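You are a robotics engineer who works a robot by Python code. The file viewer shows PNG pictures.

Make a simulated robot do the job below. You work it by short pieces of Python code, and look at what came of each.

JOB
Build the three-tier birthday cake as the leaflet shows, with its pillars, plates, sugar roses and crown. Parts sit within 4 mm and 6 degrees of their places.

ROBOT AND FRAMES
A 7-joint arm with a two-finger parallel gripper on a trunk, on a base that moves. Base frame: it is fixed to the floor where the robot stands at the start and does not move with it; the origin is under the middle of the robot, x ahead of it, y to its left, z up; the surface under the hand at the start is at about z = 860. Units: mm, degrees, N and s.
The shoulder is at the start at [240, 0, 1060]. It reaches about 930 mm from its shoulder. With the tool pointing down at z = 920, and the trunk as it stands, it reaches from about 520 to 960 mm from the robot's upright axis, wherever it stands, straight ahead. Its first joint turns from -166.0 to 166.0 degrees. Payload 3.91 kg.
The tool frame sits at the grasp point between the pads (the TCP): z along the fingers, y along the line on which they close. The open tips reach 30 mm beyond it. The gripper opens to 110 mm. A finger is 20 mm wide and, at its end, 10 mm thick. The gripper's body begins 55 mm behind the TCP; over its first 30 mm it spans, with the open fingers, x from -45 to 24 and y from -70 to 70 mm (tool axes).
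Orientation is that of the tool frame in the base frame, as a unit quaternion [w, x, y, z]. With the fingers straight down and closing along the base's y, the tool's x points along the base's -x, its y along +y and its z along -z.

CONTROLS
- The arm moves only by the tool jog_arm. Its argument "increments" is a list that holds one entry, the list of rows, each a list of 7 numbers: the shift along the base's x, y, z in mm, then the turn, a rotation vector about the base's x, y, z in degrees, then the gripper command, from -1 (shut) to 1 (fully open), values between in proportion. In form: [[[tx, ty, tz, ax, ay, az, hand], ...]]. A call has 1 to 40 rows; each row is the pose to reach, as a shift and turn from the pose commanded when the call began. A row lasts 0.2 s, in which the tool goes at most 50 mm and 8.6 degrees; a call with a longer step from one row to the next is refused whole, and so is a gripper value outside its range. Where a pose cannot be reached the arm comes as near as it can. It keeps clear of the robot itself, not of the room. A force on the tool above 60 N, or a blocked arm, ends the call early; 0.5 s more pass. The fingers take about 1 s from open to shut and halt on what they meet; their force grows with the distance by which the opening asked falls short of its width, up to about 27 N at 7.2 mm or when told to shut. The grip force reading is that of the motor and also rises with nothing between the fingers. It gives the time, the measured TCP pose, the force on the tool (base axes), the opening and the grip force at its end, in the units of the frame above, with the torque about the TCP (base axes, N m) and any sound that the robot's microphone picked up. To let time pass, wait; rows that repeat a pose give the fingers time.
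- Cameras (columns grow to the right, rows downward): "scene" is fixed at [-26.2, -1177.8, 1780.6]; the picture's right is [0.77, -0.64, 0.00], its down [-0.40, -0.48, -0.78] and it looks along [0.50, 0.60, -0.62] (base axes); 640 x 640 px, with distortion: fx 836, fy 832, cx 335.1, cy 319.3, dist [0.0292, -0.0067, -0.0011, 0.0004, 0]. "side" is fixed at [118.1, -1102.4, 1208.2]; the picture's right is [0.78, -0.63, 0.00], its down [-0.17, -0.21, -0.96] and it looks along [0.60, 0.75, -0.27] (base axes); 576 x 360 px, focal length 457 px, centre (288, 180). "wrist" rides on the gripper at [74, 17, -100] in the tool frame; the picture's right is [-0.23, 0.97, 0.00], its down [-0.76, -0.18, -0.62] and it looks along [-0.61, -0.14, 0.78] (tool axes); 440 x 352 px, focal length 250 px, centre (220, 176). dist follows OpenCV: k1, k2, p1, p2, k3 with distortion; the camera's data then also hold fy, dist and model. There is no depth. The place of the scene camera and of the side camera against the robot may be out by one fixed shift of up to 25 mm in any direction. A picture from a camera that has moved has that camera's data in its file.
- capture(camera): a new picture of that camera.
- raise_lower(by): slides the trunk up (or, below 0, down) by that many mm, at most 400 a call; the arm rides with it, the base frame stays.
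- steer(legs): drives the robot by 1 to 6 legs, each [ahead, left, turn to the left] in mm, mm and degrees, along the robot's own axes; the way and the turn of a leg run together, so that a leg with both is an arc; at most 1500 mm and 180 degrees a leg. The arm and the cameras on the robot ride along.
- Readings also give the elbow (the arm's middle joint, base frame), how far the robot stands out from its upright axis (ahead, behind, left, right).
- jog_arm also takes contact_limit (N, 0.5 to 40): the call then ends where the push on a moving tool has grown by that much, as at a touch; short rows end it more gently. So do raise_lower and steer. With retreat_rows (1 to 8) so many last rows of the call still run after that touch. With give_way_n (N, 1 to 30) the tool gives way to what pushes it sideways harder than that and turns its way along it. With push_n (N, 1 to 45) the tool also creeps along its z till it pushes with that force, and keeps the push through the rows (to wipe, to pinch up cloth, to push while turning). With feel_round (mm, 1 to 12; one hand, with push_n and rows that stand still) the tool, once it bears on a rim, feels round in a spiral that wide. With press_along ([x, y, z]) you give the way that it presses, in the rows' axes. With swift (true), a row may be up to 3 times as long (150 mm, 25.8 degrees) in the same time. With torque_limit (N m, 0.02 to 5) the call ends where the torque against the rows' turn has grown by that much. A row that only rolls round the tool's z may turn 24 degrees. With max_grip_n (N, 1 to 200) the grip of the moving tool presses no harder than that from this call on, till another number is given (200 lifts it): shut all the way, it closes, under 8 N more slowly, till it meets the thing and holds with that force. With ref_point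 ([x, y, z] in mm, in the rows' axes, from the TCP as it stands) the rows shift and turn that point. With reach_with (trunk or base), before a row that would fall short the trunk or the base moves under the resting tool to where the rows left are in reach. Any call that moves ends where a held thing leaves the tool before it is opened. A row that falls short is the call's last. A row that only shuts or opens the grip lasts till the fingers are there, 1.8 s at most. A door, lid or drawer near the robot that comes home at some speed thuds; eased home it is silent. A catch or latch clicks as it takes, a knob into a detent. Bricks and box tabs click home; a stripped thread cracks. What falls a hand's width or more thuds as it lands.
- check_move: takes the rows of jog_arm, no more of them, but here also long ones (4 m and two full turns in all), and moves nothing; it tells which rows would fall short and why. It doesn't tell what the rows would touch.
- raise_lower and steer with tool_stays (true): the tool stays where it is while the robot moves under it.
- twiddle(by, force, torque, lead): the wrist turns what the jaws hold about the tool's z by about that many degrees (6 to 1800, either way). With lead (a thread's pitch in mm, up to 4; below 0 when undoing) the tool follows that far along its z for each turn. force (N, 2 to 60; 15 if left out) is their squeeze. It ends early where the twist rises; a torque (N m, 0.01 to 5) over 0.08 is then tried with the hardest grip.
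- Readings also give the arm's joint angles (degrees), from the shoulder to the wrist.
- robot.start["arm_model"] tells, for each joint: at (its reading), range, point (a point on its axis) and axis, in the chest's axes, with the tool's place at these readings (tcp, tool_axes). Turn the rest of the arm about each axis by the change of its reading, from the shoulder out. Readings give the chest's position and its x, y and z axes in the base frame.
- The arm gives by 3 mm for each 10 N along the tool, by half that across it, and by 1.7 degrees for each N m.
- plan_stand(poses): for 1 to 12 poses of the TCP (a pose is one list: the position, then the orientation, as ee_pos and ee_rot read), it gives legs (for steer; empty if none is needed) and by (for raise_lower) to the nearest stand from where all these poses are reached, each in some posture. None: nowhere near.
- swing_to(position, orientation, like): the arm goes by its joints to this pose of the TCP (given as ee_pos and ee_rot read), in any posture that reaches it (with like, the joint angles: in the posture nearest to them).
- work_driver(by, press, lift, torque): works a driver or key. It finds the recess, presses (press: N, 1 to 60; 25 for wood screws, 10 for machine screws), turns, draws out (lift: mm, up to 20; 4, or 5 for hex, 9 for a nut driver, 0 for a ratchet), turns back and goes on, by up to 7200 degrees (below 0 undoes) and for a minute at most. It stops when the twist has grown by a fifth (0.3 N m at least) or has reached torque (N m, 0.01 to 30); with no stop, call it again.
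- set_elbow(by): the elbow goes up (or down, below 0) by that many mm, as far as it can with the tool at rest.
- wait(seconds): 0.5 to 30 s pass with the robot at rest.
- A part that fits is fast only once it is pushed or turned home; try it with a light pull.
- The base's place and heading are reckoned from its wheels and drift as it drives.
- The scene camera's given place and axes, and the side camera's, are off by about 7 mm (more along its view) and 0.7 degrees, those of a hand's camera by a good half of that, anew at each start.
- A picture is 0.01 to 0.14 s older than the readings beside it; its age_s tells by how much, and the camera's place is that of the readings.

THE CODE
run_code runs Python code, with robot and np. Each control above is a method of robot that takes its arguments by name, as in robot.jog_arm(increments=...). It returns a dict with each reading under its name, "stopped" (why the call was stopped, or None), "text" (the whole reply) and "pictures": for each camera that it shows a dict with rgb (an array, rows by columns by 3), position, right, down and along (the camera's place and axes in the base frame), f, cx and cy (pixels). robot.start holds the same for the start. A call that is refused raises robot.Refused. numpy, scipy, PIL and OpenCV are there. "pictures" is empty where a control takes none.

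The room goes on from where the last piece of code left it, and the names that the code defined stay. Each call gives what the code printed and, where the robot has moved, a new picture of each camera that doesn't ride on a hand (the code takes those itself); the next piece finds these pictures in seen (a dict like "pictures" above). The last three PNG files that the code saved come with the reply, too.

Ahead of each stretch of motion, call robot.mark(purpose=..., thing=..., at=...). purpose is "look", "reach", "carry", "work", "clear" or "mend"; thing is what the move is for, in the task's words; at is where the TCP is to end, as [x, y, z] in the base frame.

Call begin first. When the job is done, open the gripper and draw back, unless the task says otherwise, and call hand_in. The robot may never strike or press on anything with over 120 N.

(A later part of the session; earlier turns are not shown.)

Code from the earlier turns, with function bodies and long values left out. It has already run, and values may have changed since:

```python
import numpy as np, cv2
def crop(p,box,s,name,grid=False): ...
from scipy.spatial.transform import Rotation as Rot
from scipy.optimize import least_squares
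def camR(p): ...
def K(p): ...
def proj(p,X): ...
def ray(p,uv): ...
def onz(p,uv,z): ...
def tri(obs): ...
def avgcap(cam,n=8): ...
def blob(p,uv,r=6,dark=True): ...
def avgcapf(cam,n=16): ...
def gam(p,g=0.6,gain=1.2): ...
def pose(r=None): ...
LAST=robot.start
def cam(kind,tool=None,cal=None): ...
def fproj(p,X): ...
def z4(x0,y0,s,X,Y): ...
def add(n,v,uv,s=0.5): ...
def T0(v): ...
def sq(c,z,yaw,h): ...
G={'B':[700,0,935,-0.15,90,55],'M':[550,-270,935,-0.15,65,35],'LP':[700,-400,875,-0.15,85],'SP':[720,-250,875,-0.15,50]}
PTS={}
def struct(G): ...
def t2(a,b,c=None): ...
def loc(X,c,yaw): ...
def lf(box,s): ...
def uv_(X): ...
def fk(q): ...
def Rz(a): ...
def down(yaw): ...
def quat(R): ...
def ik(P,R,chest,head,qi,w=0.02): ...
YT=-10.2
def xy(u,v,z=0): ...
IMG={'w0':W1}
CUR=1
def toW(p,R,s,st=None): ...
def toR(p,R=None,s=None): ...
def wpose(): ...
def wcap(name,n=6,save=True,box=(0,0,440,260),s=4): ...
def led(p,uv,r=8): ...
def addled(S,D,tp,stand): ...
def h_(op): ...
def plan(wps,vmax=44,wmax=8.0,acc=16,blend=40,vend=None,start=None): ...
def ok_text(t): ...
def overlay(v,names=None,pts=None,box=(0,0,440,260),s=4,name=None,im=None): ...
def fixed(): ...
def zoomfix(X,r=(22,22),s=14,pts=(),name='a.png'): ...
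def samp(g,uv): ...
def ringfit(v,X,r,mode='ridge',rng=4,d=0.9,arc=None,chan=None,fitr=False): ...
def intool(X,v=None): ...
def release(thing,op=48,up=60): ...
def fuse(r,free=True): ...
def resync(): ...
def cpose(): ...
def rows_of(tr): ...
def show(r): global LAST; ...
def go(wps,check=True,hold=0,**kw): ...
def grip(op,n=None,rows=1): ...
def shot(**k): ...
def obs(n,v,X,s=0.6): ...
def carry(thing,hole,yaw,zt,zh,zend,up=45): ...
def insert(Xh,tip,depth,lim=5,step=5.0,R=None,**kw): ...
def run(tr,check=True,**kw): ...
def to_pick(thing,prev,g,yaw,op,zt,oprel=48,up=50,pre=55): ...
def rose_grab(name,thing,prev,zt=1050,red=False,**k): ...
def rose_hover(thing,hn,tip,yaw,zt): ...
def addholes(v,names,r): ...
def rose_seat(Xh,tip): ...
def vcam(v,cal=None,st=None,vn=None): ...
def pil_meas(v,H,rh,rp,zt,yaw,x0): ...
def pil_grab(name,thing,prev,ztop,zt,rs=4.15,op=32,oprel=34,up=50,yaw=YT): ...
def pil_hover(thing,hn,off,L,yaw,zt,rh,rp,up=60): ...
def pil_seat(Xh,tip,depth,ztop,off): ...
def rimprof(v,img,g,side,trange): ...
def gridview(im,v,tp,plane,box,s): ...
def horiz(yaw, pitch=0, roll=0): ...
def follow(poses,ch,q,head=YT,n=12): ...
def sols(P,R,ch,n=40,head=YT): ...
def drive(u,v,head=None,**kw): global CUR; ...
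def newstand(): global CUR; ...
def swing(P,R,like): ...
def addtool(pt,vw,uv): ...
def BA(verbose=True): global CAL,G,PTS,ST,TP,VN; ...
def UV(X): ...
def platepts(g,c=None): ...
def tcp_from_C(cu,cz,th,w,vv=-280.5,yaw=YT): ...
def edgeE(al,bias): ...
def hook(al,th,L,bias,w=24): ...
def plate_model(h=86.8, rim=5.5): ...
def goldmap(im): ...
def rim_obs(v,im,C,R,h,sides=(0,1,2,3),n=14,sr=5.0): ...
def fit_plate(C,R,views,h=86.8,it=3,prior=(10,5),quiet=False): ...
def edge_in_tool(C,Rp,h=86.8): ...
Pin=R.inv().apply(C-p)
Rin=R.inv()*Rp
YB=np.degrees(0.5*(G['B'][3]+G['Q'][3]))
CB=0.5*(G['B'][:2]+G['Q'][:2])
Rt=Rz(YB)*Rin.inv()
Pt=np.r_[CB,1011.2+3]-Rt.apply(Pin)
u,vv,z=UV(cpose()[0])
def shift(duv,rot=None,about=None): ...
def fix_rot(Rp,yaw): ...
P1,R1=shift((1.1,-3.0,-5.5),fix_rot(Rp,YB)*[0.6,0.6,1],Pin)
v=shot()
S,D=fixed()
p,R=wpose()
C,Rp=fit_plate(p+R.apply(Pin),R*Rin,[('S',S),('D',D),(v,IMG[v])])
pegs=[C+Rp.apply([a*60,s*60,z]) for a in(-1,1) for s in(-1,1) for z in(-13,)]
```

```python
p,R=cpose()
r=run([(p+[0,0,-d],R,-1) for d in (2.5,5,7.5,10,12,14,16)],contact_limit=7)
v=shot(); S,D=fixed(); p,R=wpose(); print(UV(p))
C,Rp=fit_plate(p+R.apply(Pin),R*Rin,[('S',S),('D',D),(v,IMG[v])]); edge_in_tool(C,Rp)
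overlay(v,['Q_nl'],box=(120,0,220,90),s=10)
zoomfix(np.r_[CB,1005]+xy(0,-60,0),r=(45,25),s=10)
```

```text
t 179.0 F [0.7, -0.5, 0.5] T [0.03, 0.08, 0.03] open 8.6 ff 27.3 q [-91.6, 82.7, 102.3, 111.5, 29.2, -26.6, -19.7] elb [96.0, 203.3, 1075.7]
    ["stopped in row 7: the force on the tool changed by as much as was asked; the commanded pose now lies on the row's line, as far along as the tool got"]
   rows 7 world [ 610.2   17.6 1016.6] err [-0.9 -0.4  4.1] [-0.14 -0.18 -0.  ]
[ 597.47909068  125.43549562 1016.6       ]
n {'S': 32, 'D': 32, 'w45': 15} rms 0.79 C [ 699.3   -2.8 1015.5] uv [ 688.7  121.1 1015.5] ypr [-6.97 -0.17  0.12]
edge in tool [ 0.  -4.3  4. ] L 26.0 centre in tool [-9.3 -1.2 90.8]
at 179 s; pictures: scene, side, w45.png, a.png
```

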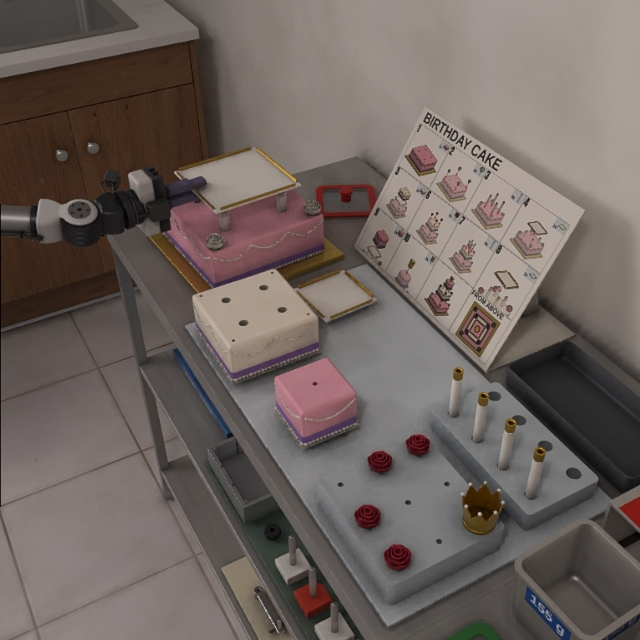

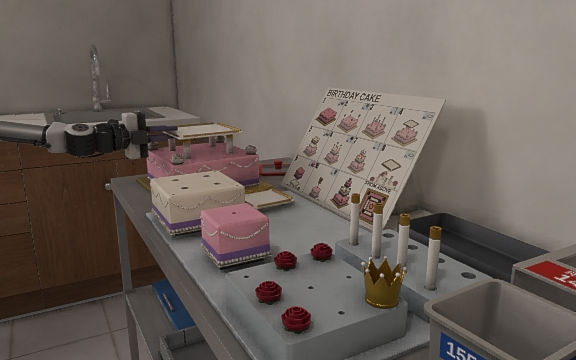

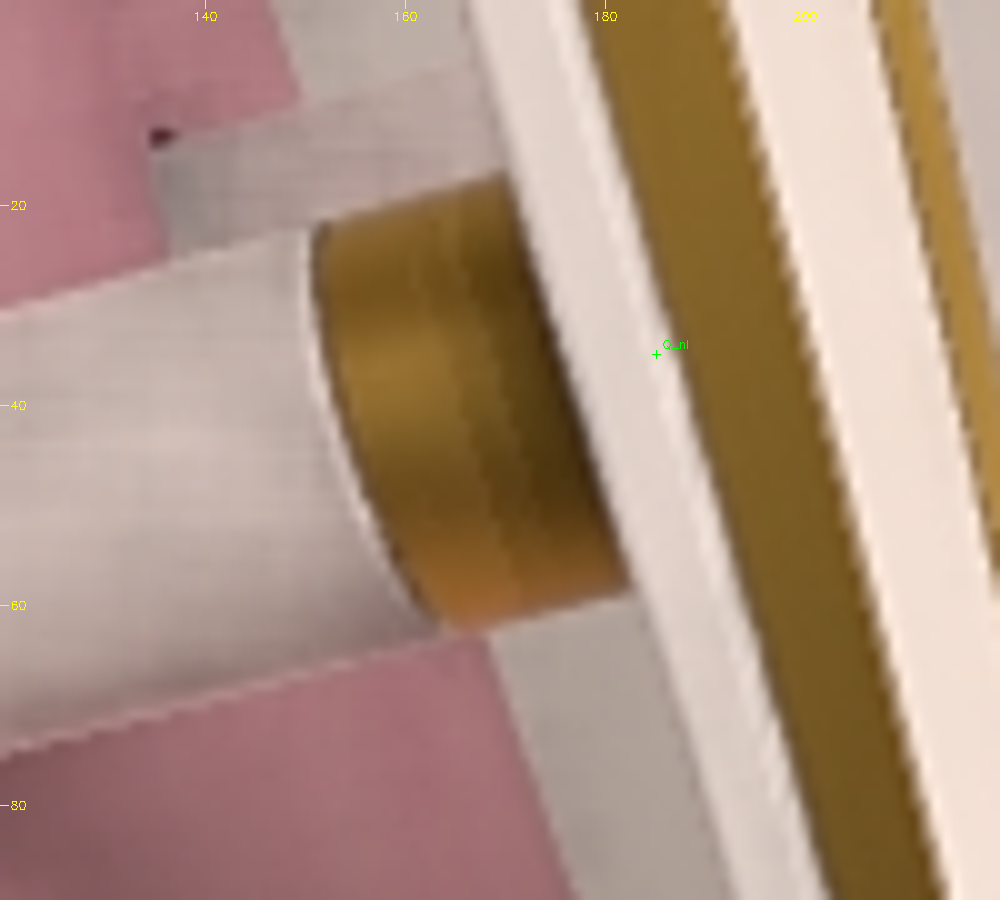

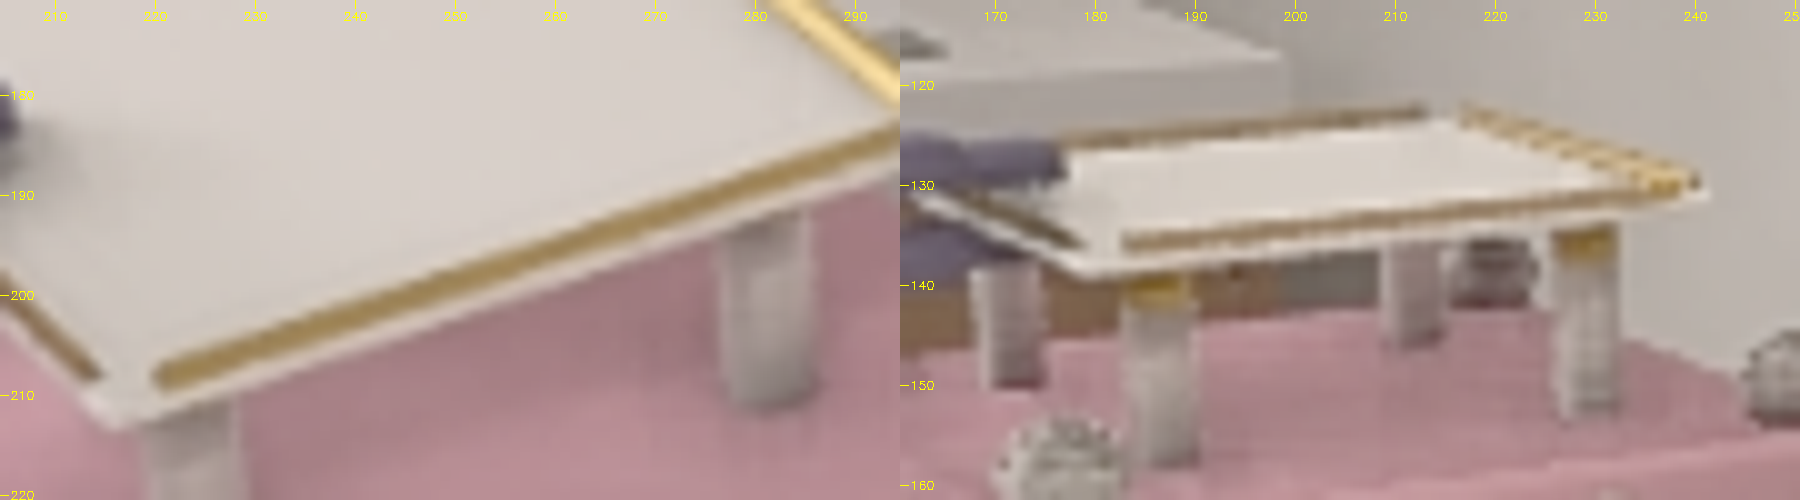

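```python
p,R=cpose(); u,vv,z=UV(p)
robot.mark(purpose='clear',thing='large plate',at=list(map(float,toR(xy(u-60,vv,z)))))
grip(34)
robot.mark(purpose='reach',thing='middle tier',at=list(map(float,toR(xy(492,-171,934)))))
go([(xy(u-75,vv+4,z),None,40,30),(xy(430,-90,985),horiz(YT,0),110,50),(xy(425,-171,940),None,None)],vmax=40,acc=12,vend=7)
v=shot(); S,D=fixed(); overlay(v,list(PTS),box=(0,0,440,260),s=4); print(UV(wpose()[0]))
C,Rp=fit_plate(C,Rp,[('S',S),('D',D)]); CLP,RLP=C,Rp
```

```text
t 179.8 F [-0.3, -0.2, -0.8] T [0.02, -0.02, 0.02] open 33.7 ff 0.1 q [-91.6, 82.5, 102.4, 111.5, 29.3, -26.5, -19.7] elb [94.1, 203.2, 1076.9]
    ['mean force: [0.08, -0.06, 0.44]']
CHECK: would fall short: row 9, 10, 11, 12, 13, 14 (row 9: joint 4 at its end (1 is at the shoulder); short by 8.0 mm and 0.0 degrees; another posture of the arm reaches the last pose; with reach_with the robot looks for a place from which the rows are in reach)
Traceback (most recent call last):
  File "code66", line 6, in <module>
    go([(xy(u-75,vv+4,z),None,40,30),(xy(430,-90,985),horiz(YT,0),110,50),(xy(425,-171,940),None,None)],vmax=40,acc=12,vend=7)
    ~~^^^^^^^^^^^^^^^^^^^^^^^^^^^^^^^^^^^^^^^^^^^^^^^^^^^^^^^^^^^^^^^^^^^^^^^^^^^^^^^^^^^^^^^^^^^^^^^^^^^^^^^^^^^^^^^^^^^^^^^^
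  File "code24", line 37, in go
    return run(tr,check,**kw)
  File "code26", line 6, in run
    if not ok_text(c['text']): print('CHECK:',c['text']); raise RuntimeError('would fall short')
                                                          ^^^^^^^^^^^^^^^^^^^^^^^^^^^^^^^^^^^^^^
RuntimeError: would fall short
at 180 s; pictures: scene, side
```

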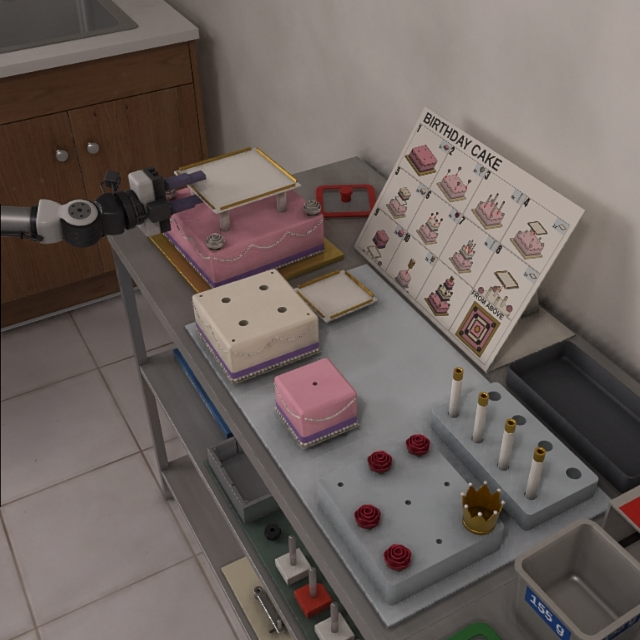

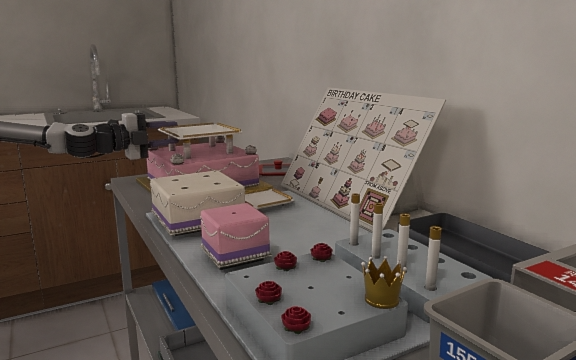

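```python
p,R=cpose(); u,vv,z=UV(p)
for a,b in (((450,0,955),(440,-171,938)),((455,20,955),(450,-171,938)),((460,20,950),(455,-171,938))):
    tr=plan([(xy(u-75,vv+4,z),None,40,30),(xy(*a),horiz(YT,0),110,50),(xy(*b),None,None)],start=cpose(),vmax=40,acc=12,vend=7)
    print(a,b,len(tr),robot.check_move(increments=[rows_of(tr)])['text'])
print(LAST['chest position'],UV(toW(np.array(LAST['chest position']),R,CUR)[0]),LAST['trunk travel left (down, up)'])
```

```text
(450, 0, 955) (440, -171, 938) 14 every row is in reach
(455, 20, 955) (450, -171, 938) 14 every row is in reach
(460, 20, 950) (455, -171, 938) 14 every row is in reach
[-94.1, -123.9, 1130.4] [ -75.92620554 -139.93555976 1130.4       ] [-646.0, 37.0]
at 180 s; pictures: scene, side
```

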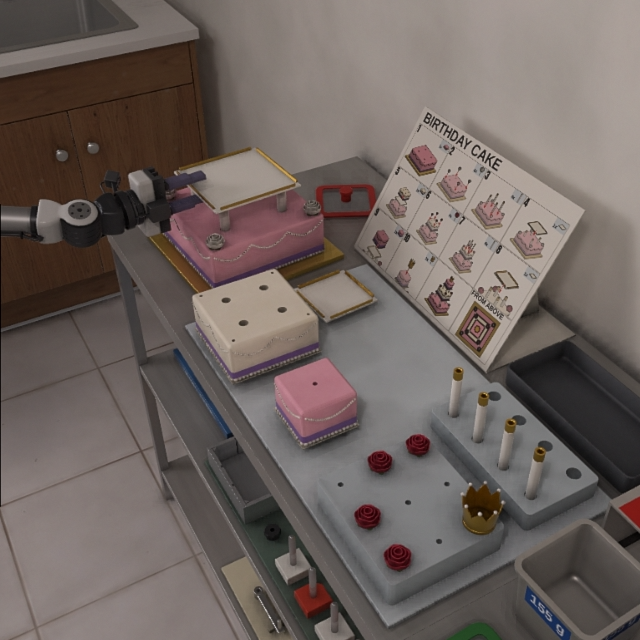

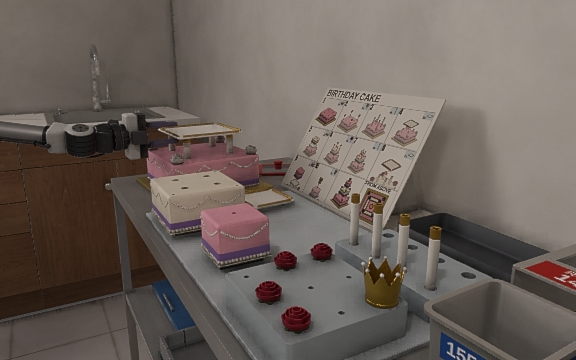

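```python
go([(xy(u-75,vv+4,z),None,40,30),(xy(450,0,958),horiz(YT,0),110,50),(xy(440,-171,940),None,None)],vmax=40,acc=12,vend=7)
v=shot(); S,D=fixed(); overlay(v,list(PTS),box=(0,0,440,260),s=4); print(UV(wpose()[0]))
C,Rp=fit_plate(C,Rp,[('S',S),('D',D)]); CLP,RLP=C,Rp
```

```text
t 183.0 F [0.9, 0.4, 1.3] T [-0.01, 0.01, 0.04] open 110.0 ff 0.1 q [-87.5, 56.9, 128.8, 144.5, 45.2, -66.3, 8.9] elb [96.5, 132.4, 916.0]
   rows 14 world [ 402.9 -246.   939.1] err [ 0.1  0.2 -0.9] [0.06 0.05 0.15]
[ 440.1015019  -170.77393123  939.1       ]
n {'S': 35, 'D': 32} rms 0.63 C [ 700.1   -1.3 1014.5] uv [ 689.2  122.7 1014.5] ypr [-6.94 -0.02  0.11]
at 183 s; pictures: scene, side, w46.png
```

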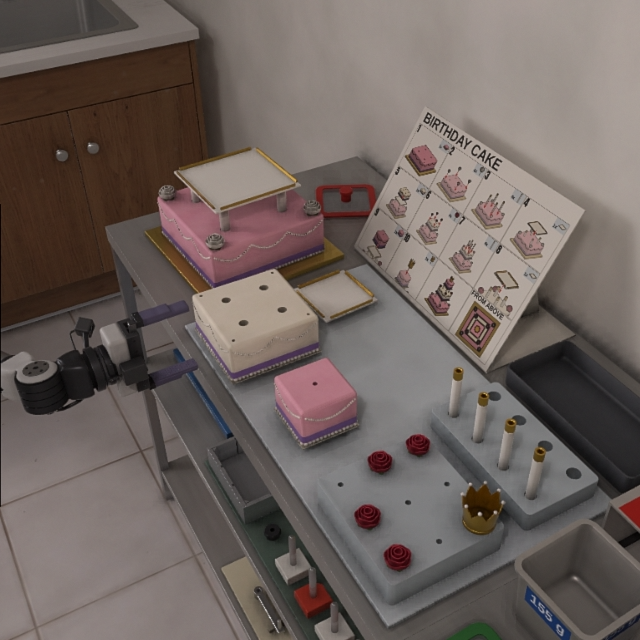

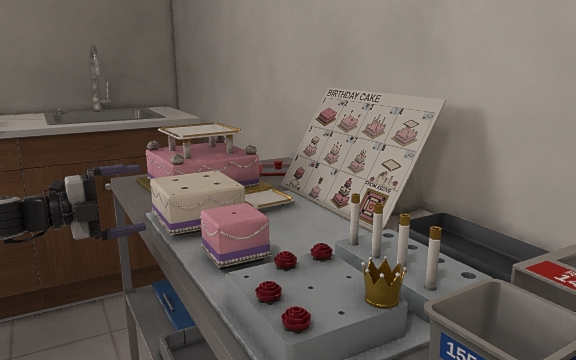

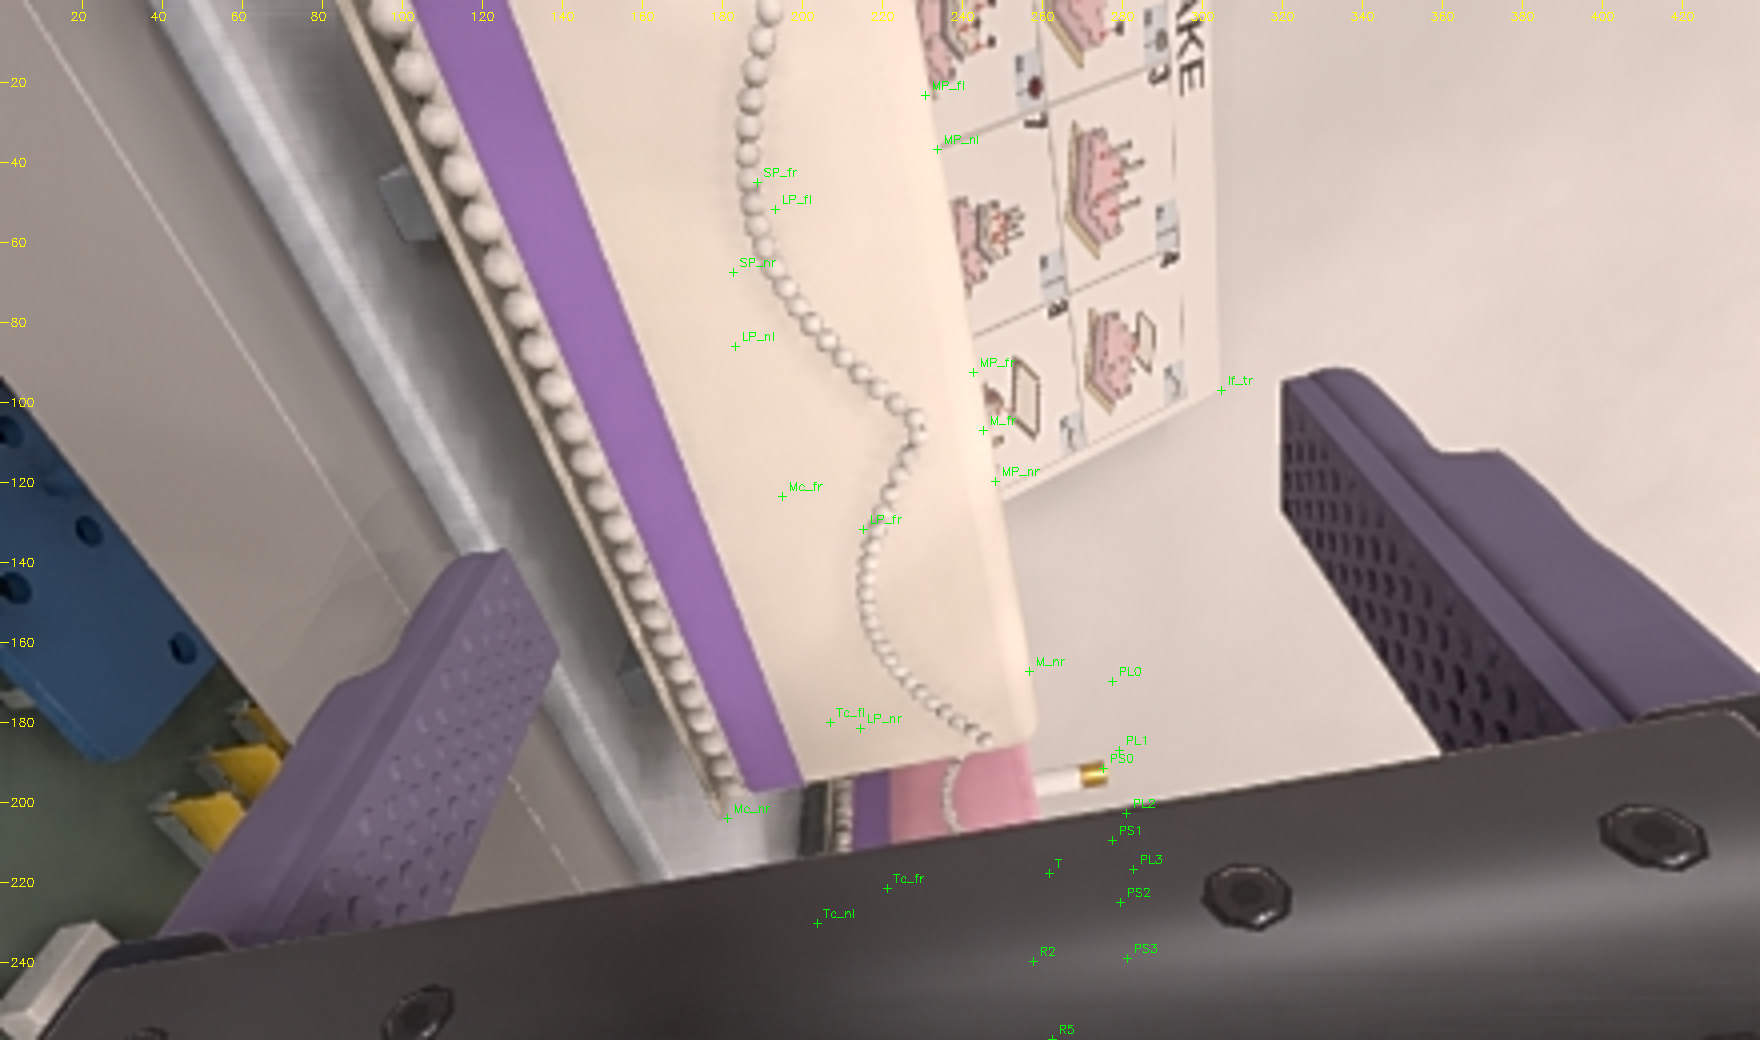

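```python
c=vcam(v)
def onu(c,uv,u0):
    r=UV(ray(c,uv)); o=UV(c['position']); return o+r*((u0-o[0])/r[:,0])[:,None]
crop(gam(IMG[v]),(30,0,200,215),7,'a.png',10)
g=IMG[v]['f32'].mean(2)
for vv_ in (-140,-160,-185,-210):
    zs=np.arange(856,895,0.5)
    pr=np.mean([samp(g,fproj(c,np.array([xy(501.4,vv_+k,z) for z in zs]))) for k in (-3,0,3)],0)
    print(vv_,' '.join('%d'%x for x in pr))
print(zs)
print('battens',UV(onz(c,[z4(0,0,4,*q) for q in [(380,177),(405,240),(618,675),(630,697)]],868)).round(1))
print('table edge',UV(onz(c,[z4(0,0,4,*q) for q in [(35,0),(330,480),(582,890)]],863)).round(1),onu(c,[z4(0,0,4,*q) for q in [(35,0),(330,480),(582,890)]],472).round(1))
print('mat edge low',onu(c,[z4(0,0,4,*q) for q in [(150,0),(455,550),(640,880)]],497).round(1))
```

```text
-140 72 71 79 96 111 116 118 121 123 127 129 131 135 147 158 162 161 154 142 127 120 115 112 109 106 103 99 94 90 86 83 79 77 75 74 71 68 65 63 61 60 59 58 57 56 56 55 55 53 51 62 96 136 144 132 97 73 72 85 102 110 118 129 138 143 150 159 170 177 173 138 112 103 108 110 111 112 113
-160 74 73 78 95 106 112 115 118 121 124 127 130 135 145 158 163 164 159 141 124 118 116 113 111 107 104 100 94 89 84 80 77 74 72 70 68 66 64 63 62 61 60 59 58 57 56 56 55 53 51 67 105 147 153 140 108 75 70 85 102 117 128 138 146 152 157 162 168 173 166 141 111 104 107 109 110 111 111
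-185 80 80 80 80 80 81 82 82 82 81 80 80 81 82 82 80 79 79 79 78 82 90 97 97 96 94 91 88 84 80 76 72 70 68 67 65 64 63 62 60 59 57 56 54 53 53 52 51 49 49 65 97 128 140 131 97 70 64 78 101 118 131 141 148 155 158 157 157 156 153 131 107 100 103 105 107 108 109
-210 72 73 74 76 79 81 85 89 92 96 98 101 105 115 127 135 138 133 122 112 108 106 103 101 98 95 93 89 84 80 75 72 71 70 68 66 65 61 54 53 54 55 55 55 55 56 57 58 56 58 76 110 139 147 141 117 87 76 79 88 99 110 122 130 137 143 146 150 155 147 124 106 100 102 105 106 107 108
[856.  856.5 857.  857.5 858.  858.5 859.  859.5 860.  860.5 861.  861.5 862.  862.5 863.  863.5 864.  864.5 865.  865.5 866.  866.5 867.  867.5 868.  868.5
 869.  869.5 870.  870.5 871.  871.5 872.  872.5 873.  873.5 874.  874.5 875.  875.5 876.  876.5 877.  877.5 878.  878.5 879.  879.5 880.  880.5 881.  881.5
 882.  882.5 883.  883.5 884.  884.5 885.  885.5 886.  886.5 887.  887.5 888.  888.5 889.  889.5 890.  890.5 891.  891.5 892.  892.5 893.  893.5 894.  894.5]
battens [[ 518.3 -115.7  868. ]
 [ 516.3 -125.   868. ]
 [ 515.9 -216.6  868. ]
 [ 516.4 -223.3  868. ]]
table edge [[ 471.9  -87.8  863. ]
 [ 471.4 -145.6  863. ]
 [ 470.6 -234.8  863. ]] [[ 472.   -87.8  863. ]
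 [ 472.  -145.8  862.6]
 [ 472.  -236.2  862. ]]
mat edge low [[ 497.   -88.7  860.2]
 [ 497.  -171.5  859.5]
 [ 497.  -261.4  859.2]]
at 183 s; pictures: a.png
```

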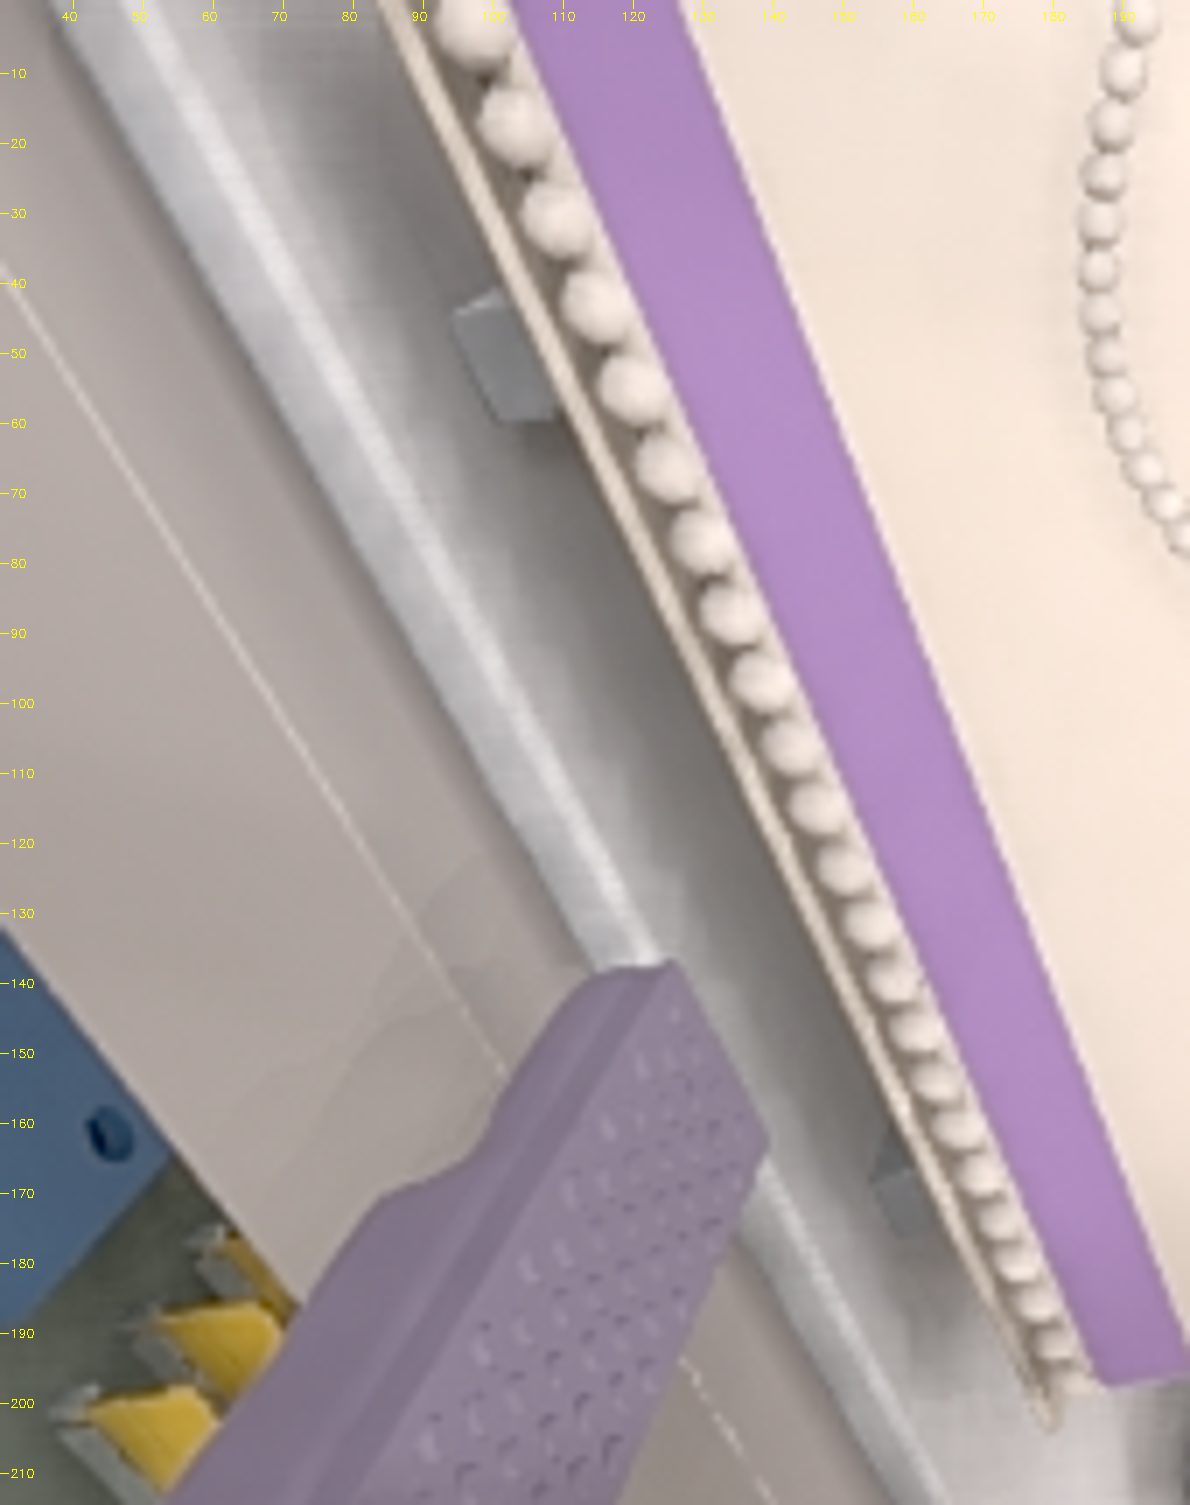

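```python
YM=np.degrees(G['M'][3]); RM=horiz(YM,0)
go([(xy(462,-171,921.5),RM,83)],vmax=12,acc=8,hold=3)
v=shot(); print(UV(wpose()[0]))
c=vcam(v); g=IMG[v]['f32'].mean(2)
def card_under(v,u0=501.4,vs=(-135,-150,-165)):
    c=vcam(v); g=IMG[v]['f32'].mean(2); zs=np.arange(875,886,0.25); out=[]
    for vv_ in vs:
        pr=np.mean([samp(g,fproj(c,np.array([xy(u0,vv_+k,z) for z in zs]))) for k in (-3,0,3)],0); out.append(zs[np.argmax(np.gradient(pr)[:34])])
    return out
print(card_under(v)); overlay(v,[],pts=[xy(501.4,k,881.4) for k in range(-240,-90,10)],box=(0,0,440,260),s=3)
```

```text
t 184.5 F [0.0, 0.3, 0.4] T [0.01, 0.0, -0.03] open 83.3 ff 0.1 q [-85.9, 55.8, 127.4, 139.8, 45.5, -63.5, 6.7] elb [105.2, 127.0, 910.3]
    ['mean force: [0.09, 0.04, -0.01]']
   rows 7 world [ 424.9 -251.5  921.7] err [ 0.5 -1.4  0.2] [-0.22  0.13 -0.09]
[ 462.73036047 -172.25202462  921.7       ]
[np.float64(882.75), np.float64(882.75), np.float64(882.75)]
at 185 s; pictures: scene, side, w47.png
```

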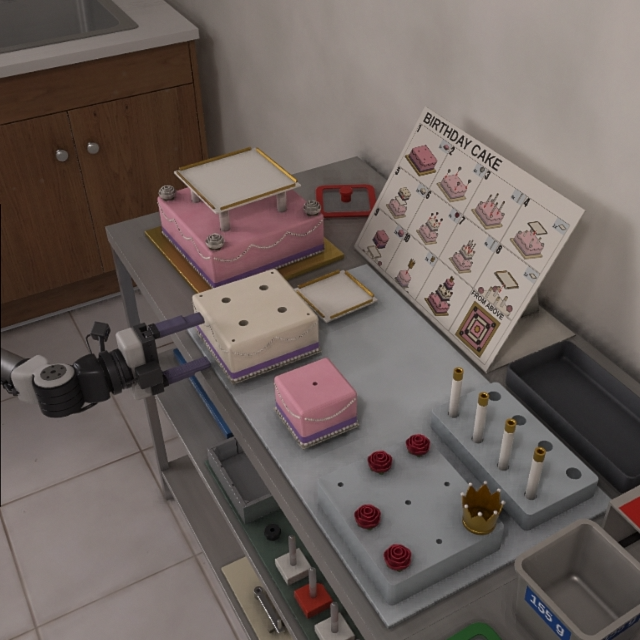

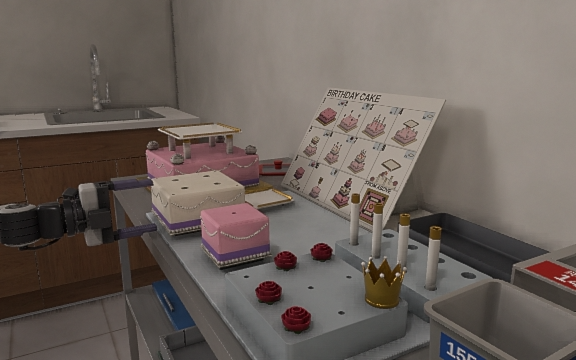

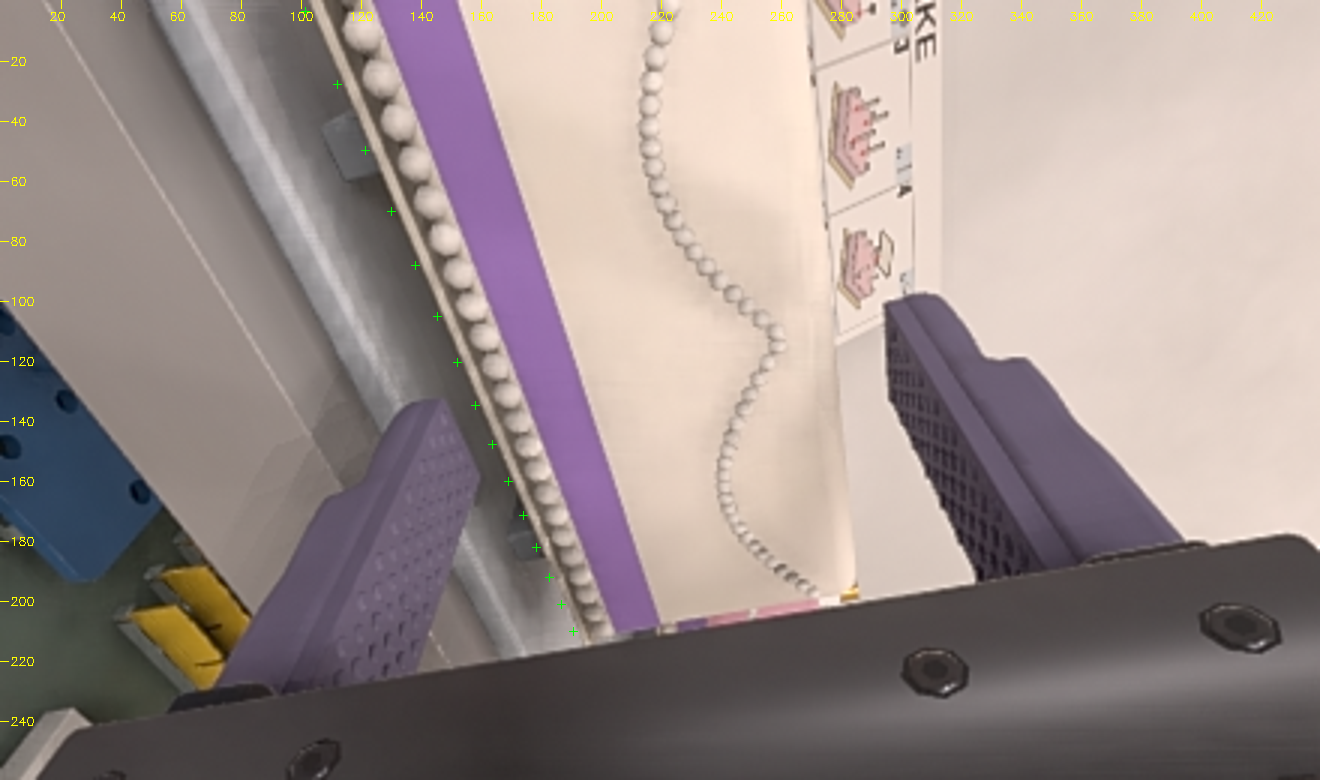

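```python
p,R=cpose(); u,vv,z=UV(p)
r=run([(xy(u+d,vv,z+0.6),R,h_(83)) for d in (4,9,14,19,24,28.5)],contact_limit=5)
v=shot(); print(UV(wpose()[0]),card_under(v))
if not r['stopped']:
    p,R=cpose()
    r=run([(p+[0,0,-1],R,h_(77)),(p+[0,0,-2],R,-1),(p+[0,0,-2],R,-1),(p+[0,0,-2],R,-1)])
    v=shot(); overlay(v,[],box=(0,0,440,260),s=3)
```

```text
t 186.4 F [0.8, 0.9, -0.2] T [0.01, 0.0, -0.01] open 83.3 ff 0.2 q [-82.4, 54.8, 122.2, 136.0, 42.3, -61.8, 7.2] elb [124.0, 117.5, 906.0]
   rows 6 world [ 452.5 -254.6  922.8] err [-0.1  0.9  0.6] [-0.16  0.1  -0.06]
[ 490.45778416 -170.46597439  922.8       ] [np.float64(882.5), np.float64(882.5), np.float64(882.5)]
t 187.6 F [-2.1, 0.7, 0.9] T [0.14, 0.13, 0.07] open 74.9 ff 27.1 q [-82.6, 54.7, 122.6, 135.7, 42.9, -61.6, 6.8] elb [123.0, 117.6, 904.7]
    ['mean force: [-0.54, -0.13, -0.12]']
   rows 4 world [ 452.5 -255.4  918.4] err [-0.1 -0.1 -1.9] [-0.06  0.01 -0.11]
at 188 s; pictures: scene, side, w49.png
```

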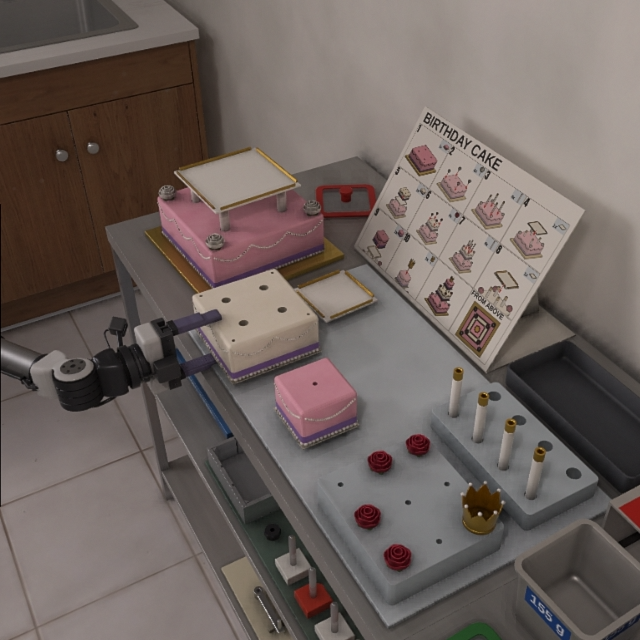

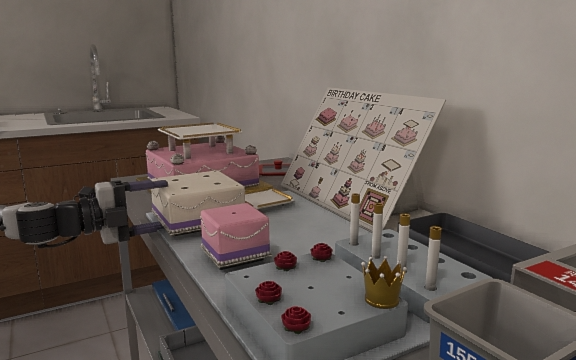

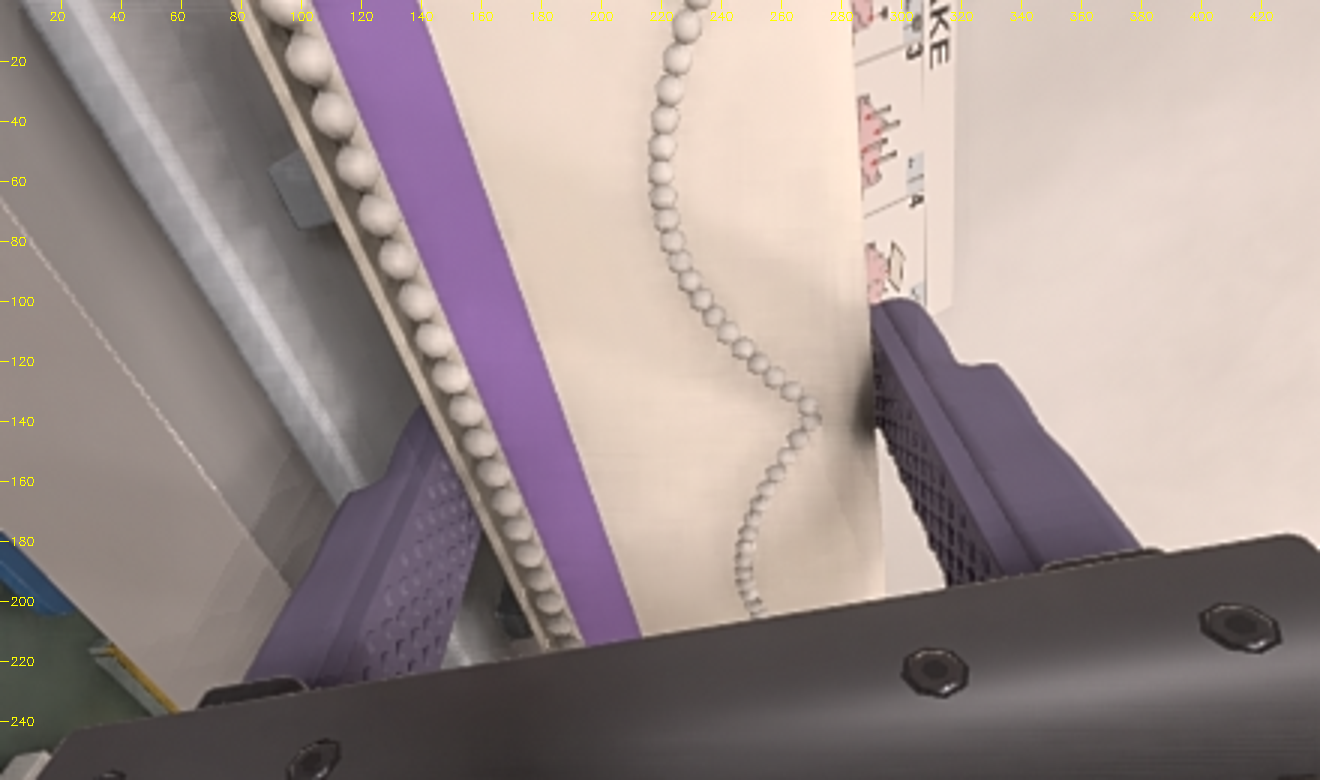

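```python
def holes_local():
    d={}
    for k,(a,b) in dict(nl=(-1,1),nr=(-1,-1),fr=(1,-1),fl=(1,1)).items():
        d['M_'+k]=np.array([a*65.1,b*65.1,0]); d['MP_'+k]=np.array([a*34.,b*34.,0])
    return d
HL=holes_local()
def fit_tier(C,R,S,D,skip=(),quiet=False,useD=True):
    ob=[]
    for vw,im in (('S',S),('D',D))[:2 if useD else 1]:
        c=vcam(vw)
        for n,q in HL.items():
            if n in skip or (vw=='D' and 'P' not in n): continue
            pr=fproj(c,C+R.apply(q))[0]; r=(7 if 'P' in n else 3) if vw=='S' else 5
            try: b=blob(im,pr,r)
            except Exception: continue
            if np.linalg.norm(b-pr)<4: ob.append((c,q,b,0.25 if vw=='S' else 0.4))
    def res(x):
        Q=Rot.from_rotvec(np.radians(x[3:]))*R
        return np.concatenate([(fproj(c,C+x[:3]+Q.apply(q))[0]-b)/s for c,q,b,s in ob]+[x[:3]/10,x[3:]/5])
    s=least_squares(res,np.zeros(6),loss='soft_l1'); C=C+s.x[:3]; R=Rot.from_rotvec(np.radians(s.x[3:]))*R
    if not quiet: print('tier n',len(ob),'rms',np.sqrt(np.mean(s.fun**2)).round(2),'C',C.round(1),'uv',UV(C).round(1),'ypr',R.as_euler('ZYX',degrees=True).round(2))
    return C,R
S,D=fixed(); CM,RMt=fit_tier(np.array(G['M'][:3]),Rz(YM),S,D)
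p,R=wpose(); Tin=R.inv().apply(CM-p); TRin=R.inv()*RMt; print(Tin)
robot.mark(purpose='carry',thing='middle tier',at=list(map(float,toR(xy(570,122,1058)))))
p,R=cpose()
r=run([(p+[0,0,d],R,-1) for d in (3,8,14,19,20,20,20)])
S,D=fixed(); p,R=wpose(); CM,RMt=fit_tier(p+R.apply(Tin),R*TRin,S,D); print(R.inv().apply(CM-p),(R.inv()*RMt*TRin.inv()).as_rotvec(degrees=True))
v=shot(); overlay(v,[],box=(0,0,440,260),s=3)
```

```text
tier n 11 rms 1.89 C [ 541.8 -271.3  957.8] uv [ 581.3 -171.1  957.8] ypr [-10.26   0.16   1.43]
[ 0.36098748 39.42932874 90.67551671]
t 190.1 F [-0.4, 0.2, -10.3] T [0.17, 0.9, 0.03] open 74.9 ff 26.9 q [-81.6, 55.6, 119.6, 138.1, 38.7, -63.0, 9.5] elb [128.2, 118.1, 913.9]
    ['mean force: [0.05, -0.07, -10.27]']
   rows 7 world [ 452.1 -256.1  940.2] err [-0.4 -0.8  0.3] [ 0.03  0.29 -0.13]
tier n 11 rms 4.21 C [ 542.3 -271.2  976.9] uv [ 581.8 -170.9  976.9] ypr [-10.22   0.65   1.18]
[ 1.45946451 37.19194966 91.21653307] [ 0.19716086  0.09172983 -0.29066801]
at 190 s; pictures: scene, side, w50.png
```

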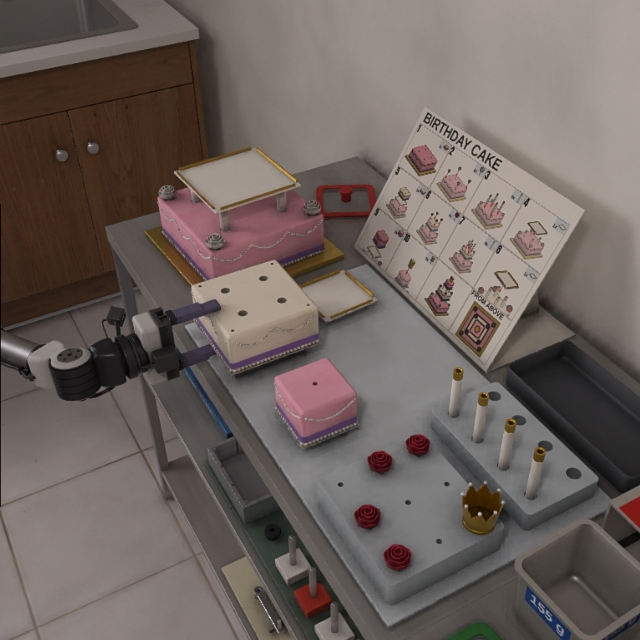

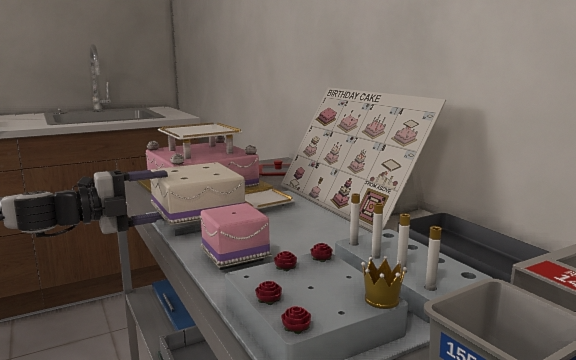

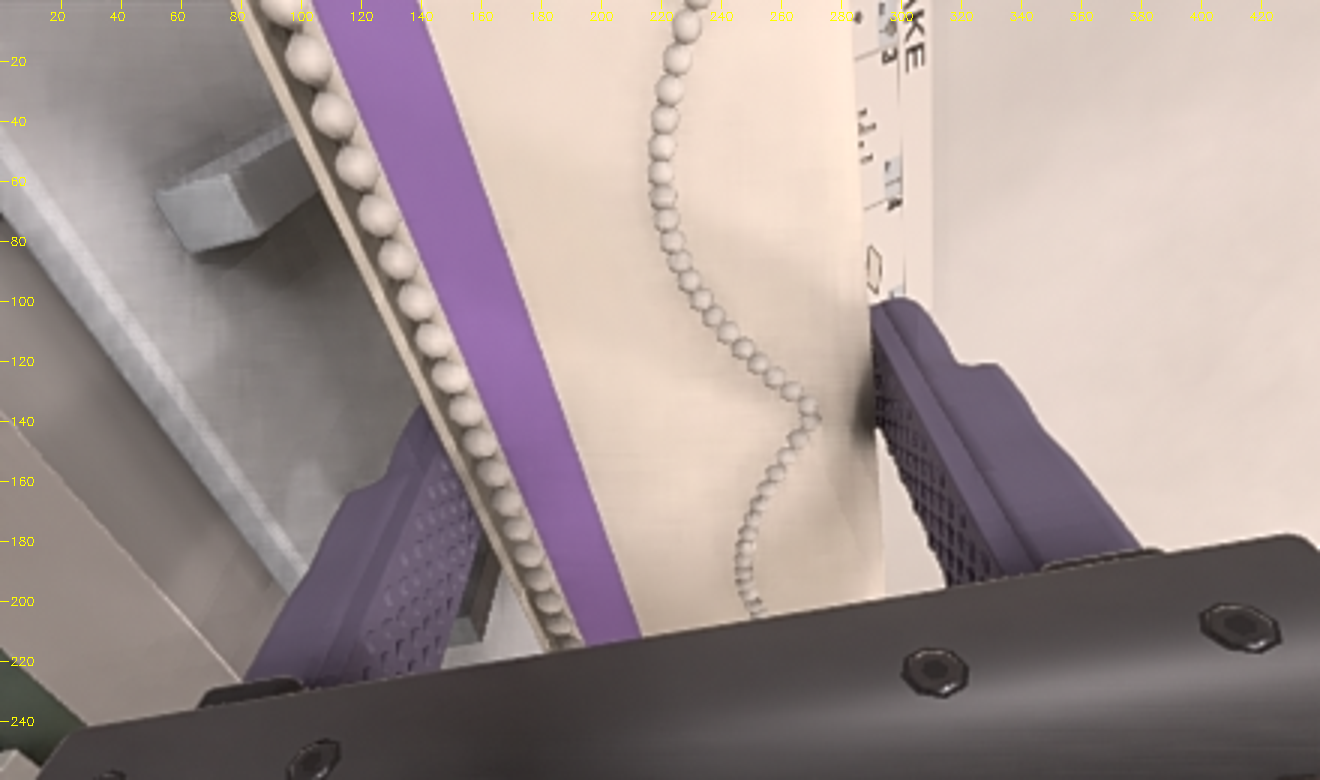

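```python
Tin=np.array([0.3,37.5,90.5]); TRin=horiz(0).inv()
YP=-6.9; CP=np.array([700.1,-0.9,1014.2])
Rt=horiz(YP,2.4)
# card underside at the near rim: 1019.8
def tier_tcp(back,dz=0,Rt=Rt):
    cen=CP+Rz(YP).apply([-back,0,0]); P=cen-Rt.apply([0.3,-37.5,90.5]); P[2]=1058.7+dz; return P
print(UV(tier_tcp(29.5)))
u,vv,z=UV(cpose()[0])
go([(xy(515,vv,1005),None,None,35),(xy(556,-150,1086),horiz(YT+0.5,0.5),None,45),(tier_tcp(31,27),Rt,None,20),(tier_tcp(30.5,9),None,None)],vmax=28,wmax=5,acc=6,vend=4)
v=shot(); S,D=fixed(); p,R=wpose()
overlay(v,[],pts=[CP+Rz(YP).apply([-86.8,k,0]) for k in range(-80,81,20)],box=(0,0,440,260),s=3)
zoomfix(CP+[-20,0,30],r=(75,55),s=6,pts=[p+R.apply(Tin)+(R*TRin).apply(q) for q in HL.values()])
```

```text
[ 571.05795797  115.97902945 1058.7       ]
t 195.0 F [0.4, 0.0, -9.7] T [0.11, 0.87, 0.01] open 74.9 ff 27.2 q [-96.7, 76.7, 90.9, 119.8, -4.3, -27.9, 17.3] elb [65.0, 205.0, 1049.1]
   rows 21 world [ 582.3   11.4 1067.7] err [ 0.7 -1.7  0. ] [0.09 0.01 0.23]
at 195 s; pictures: scene, side, w51.png, a.png
```

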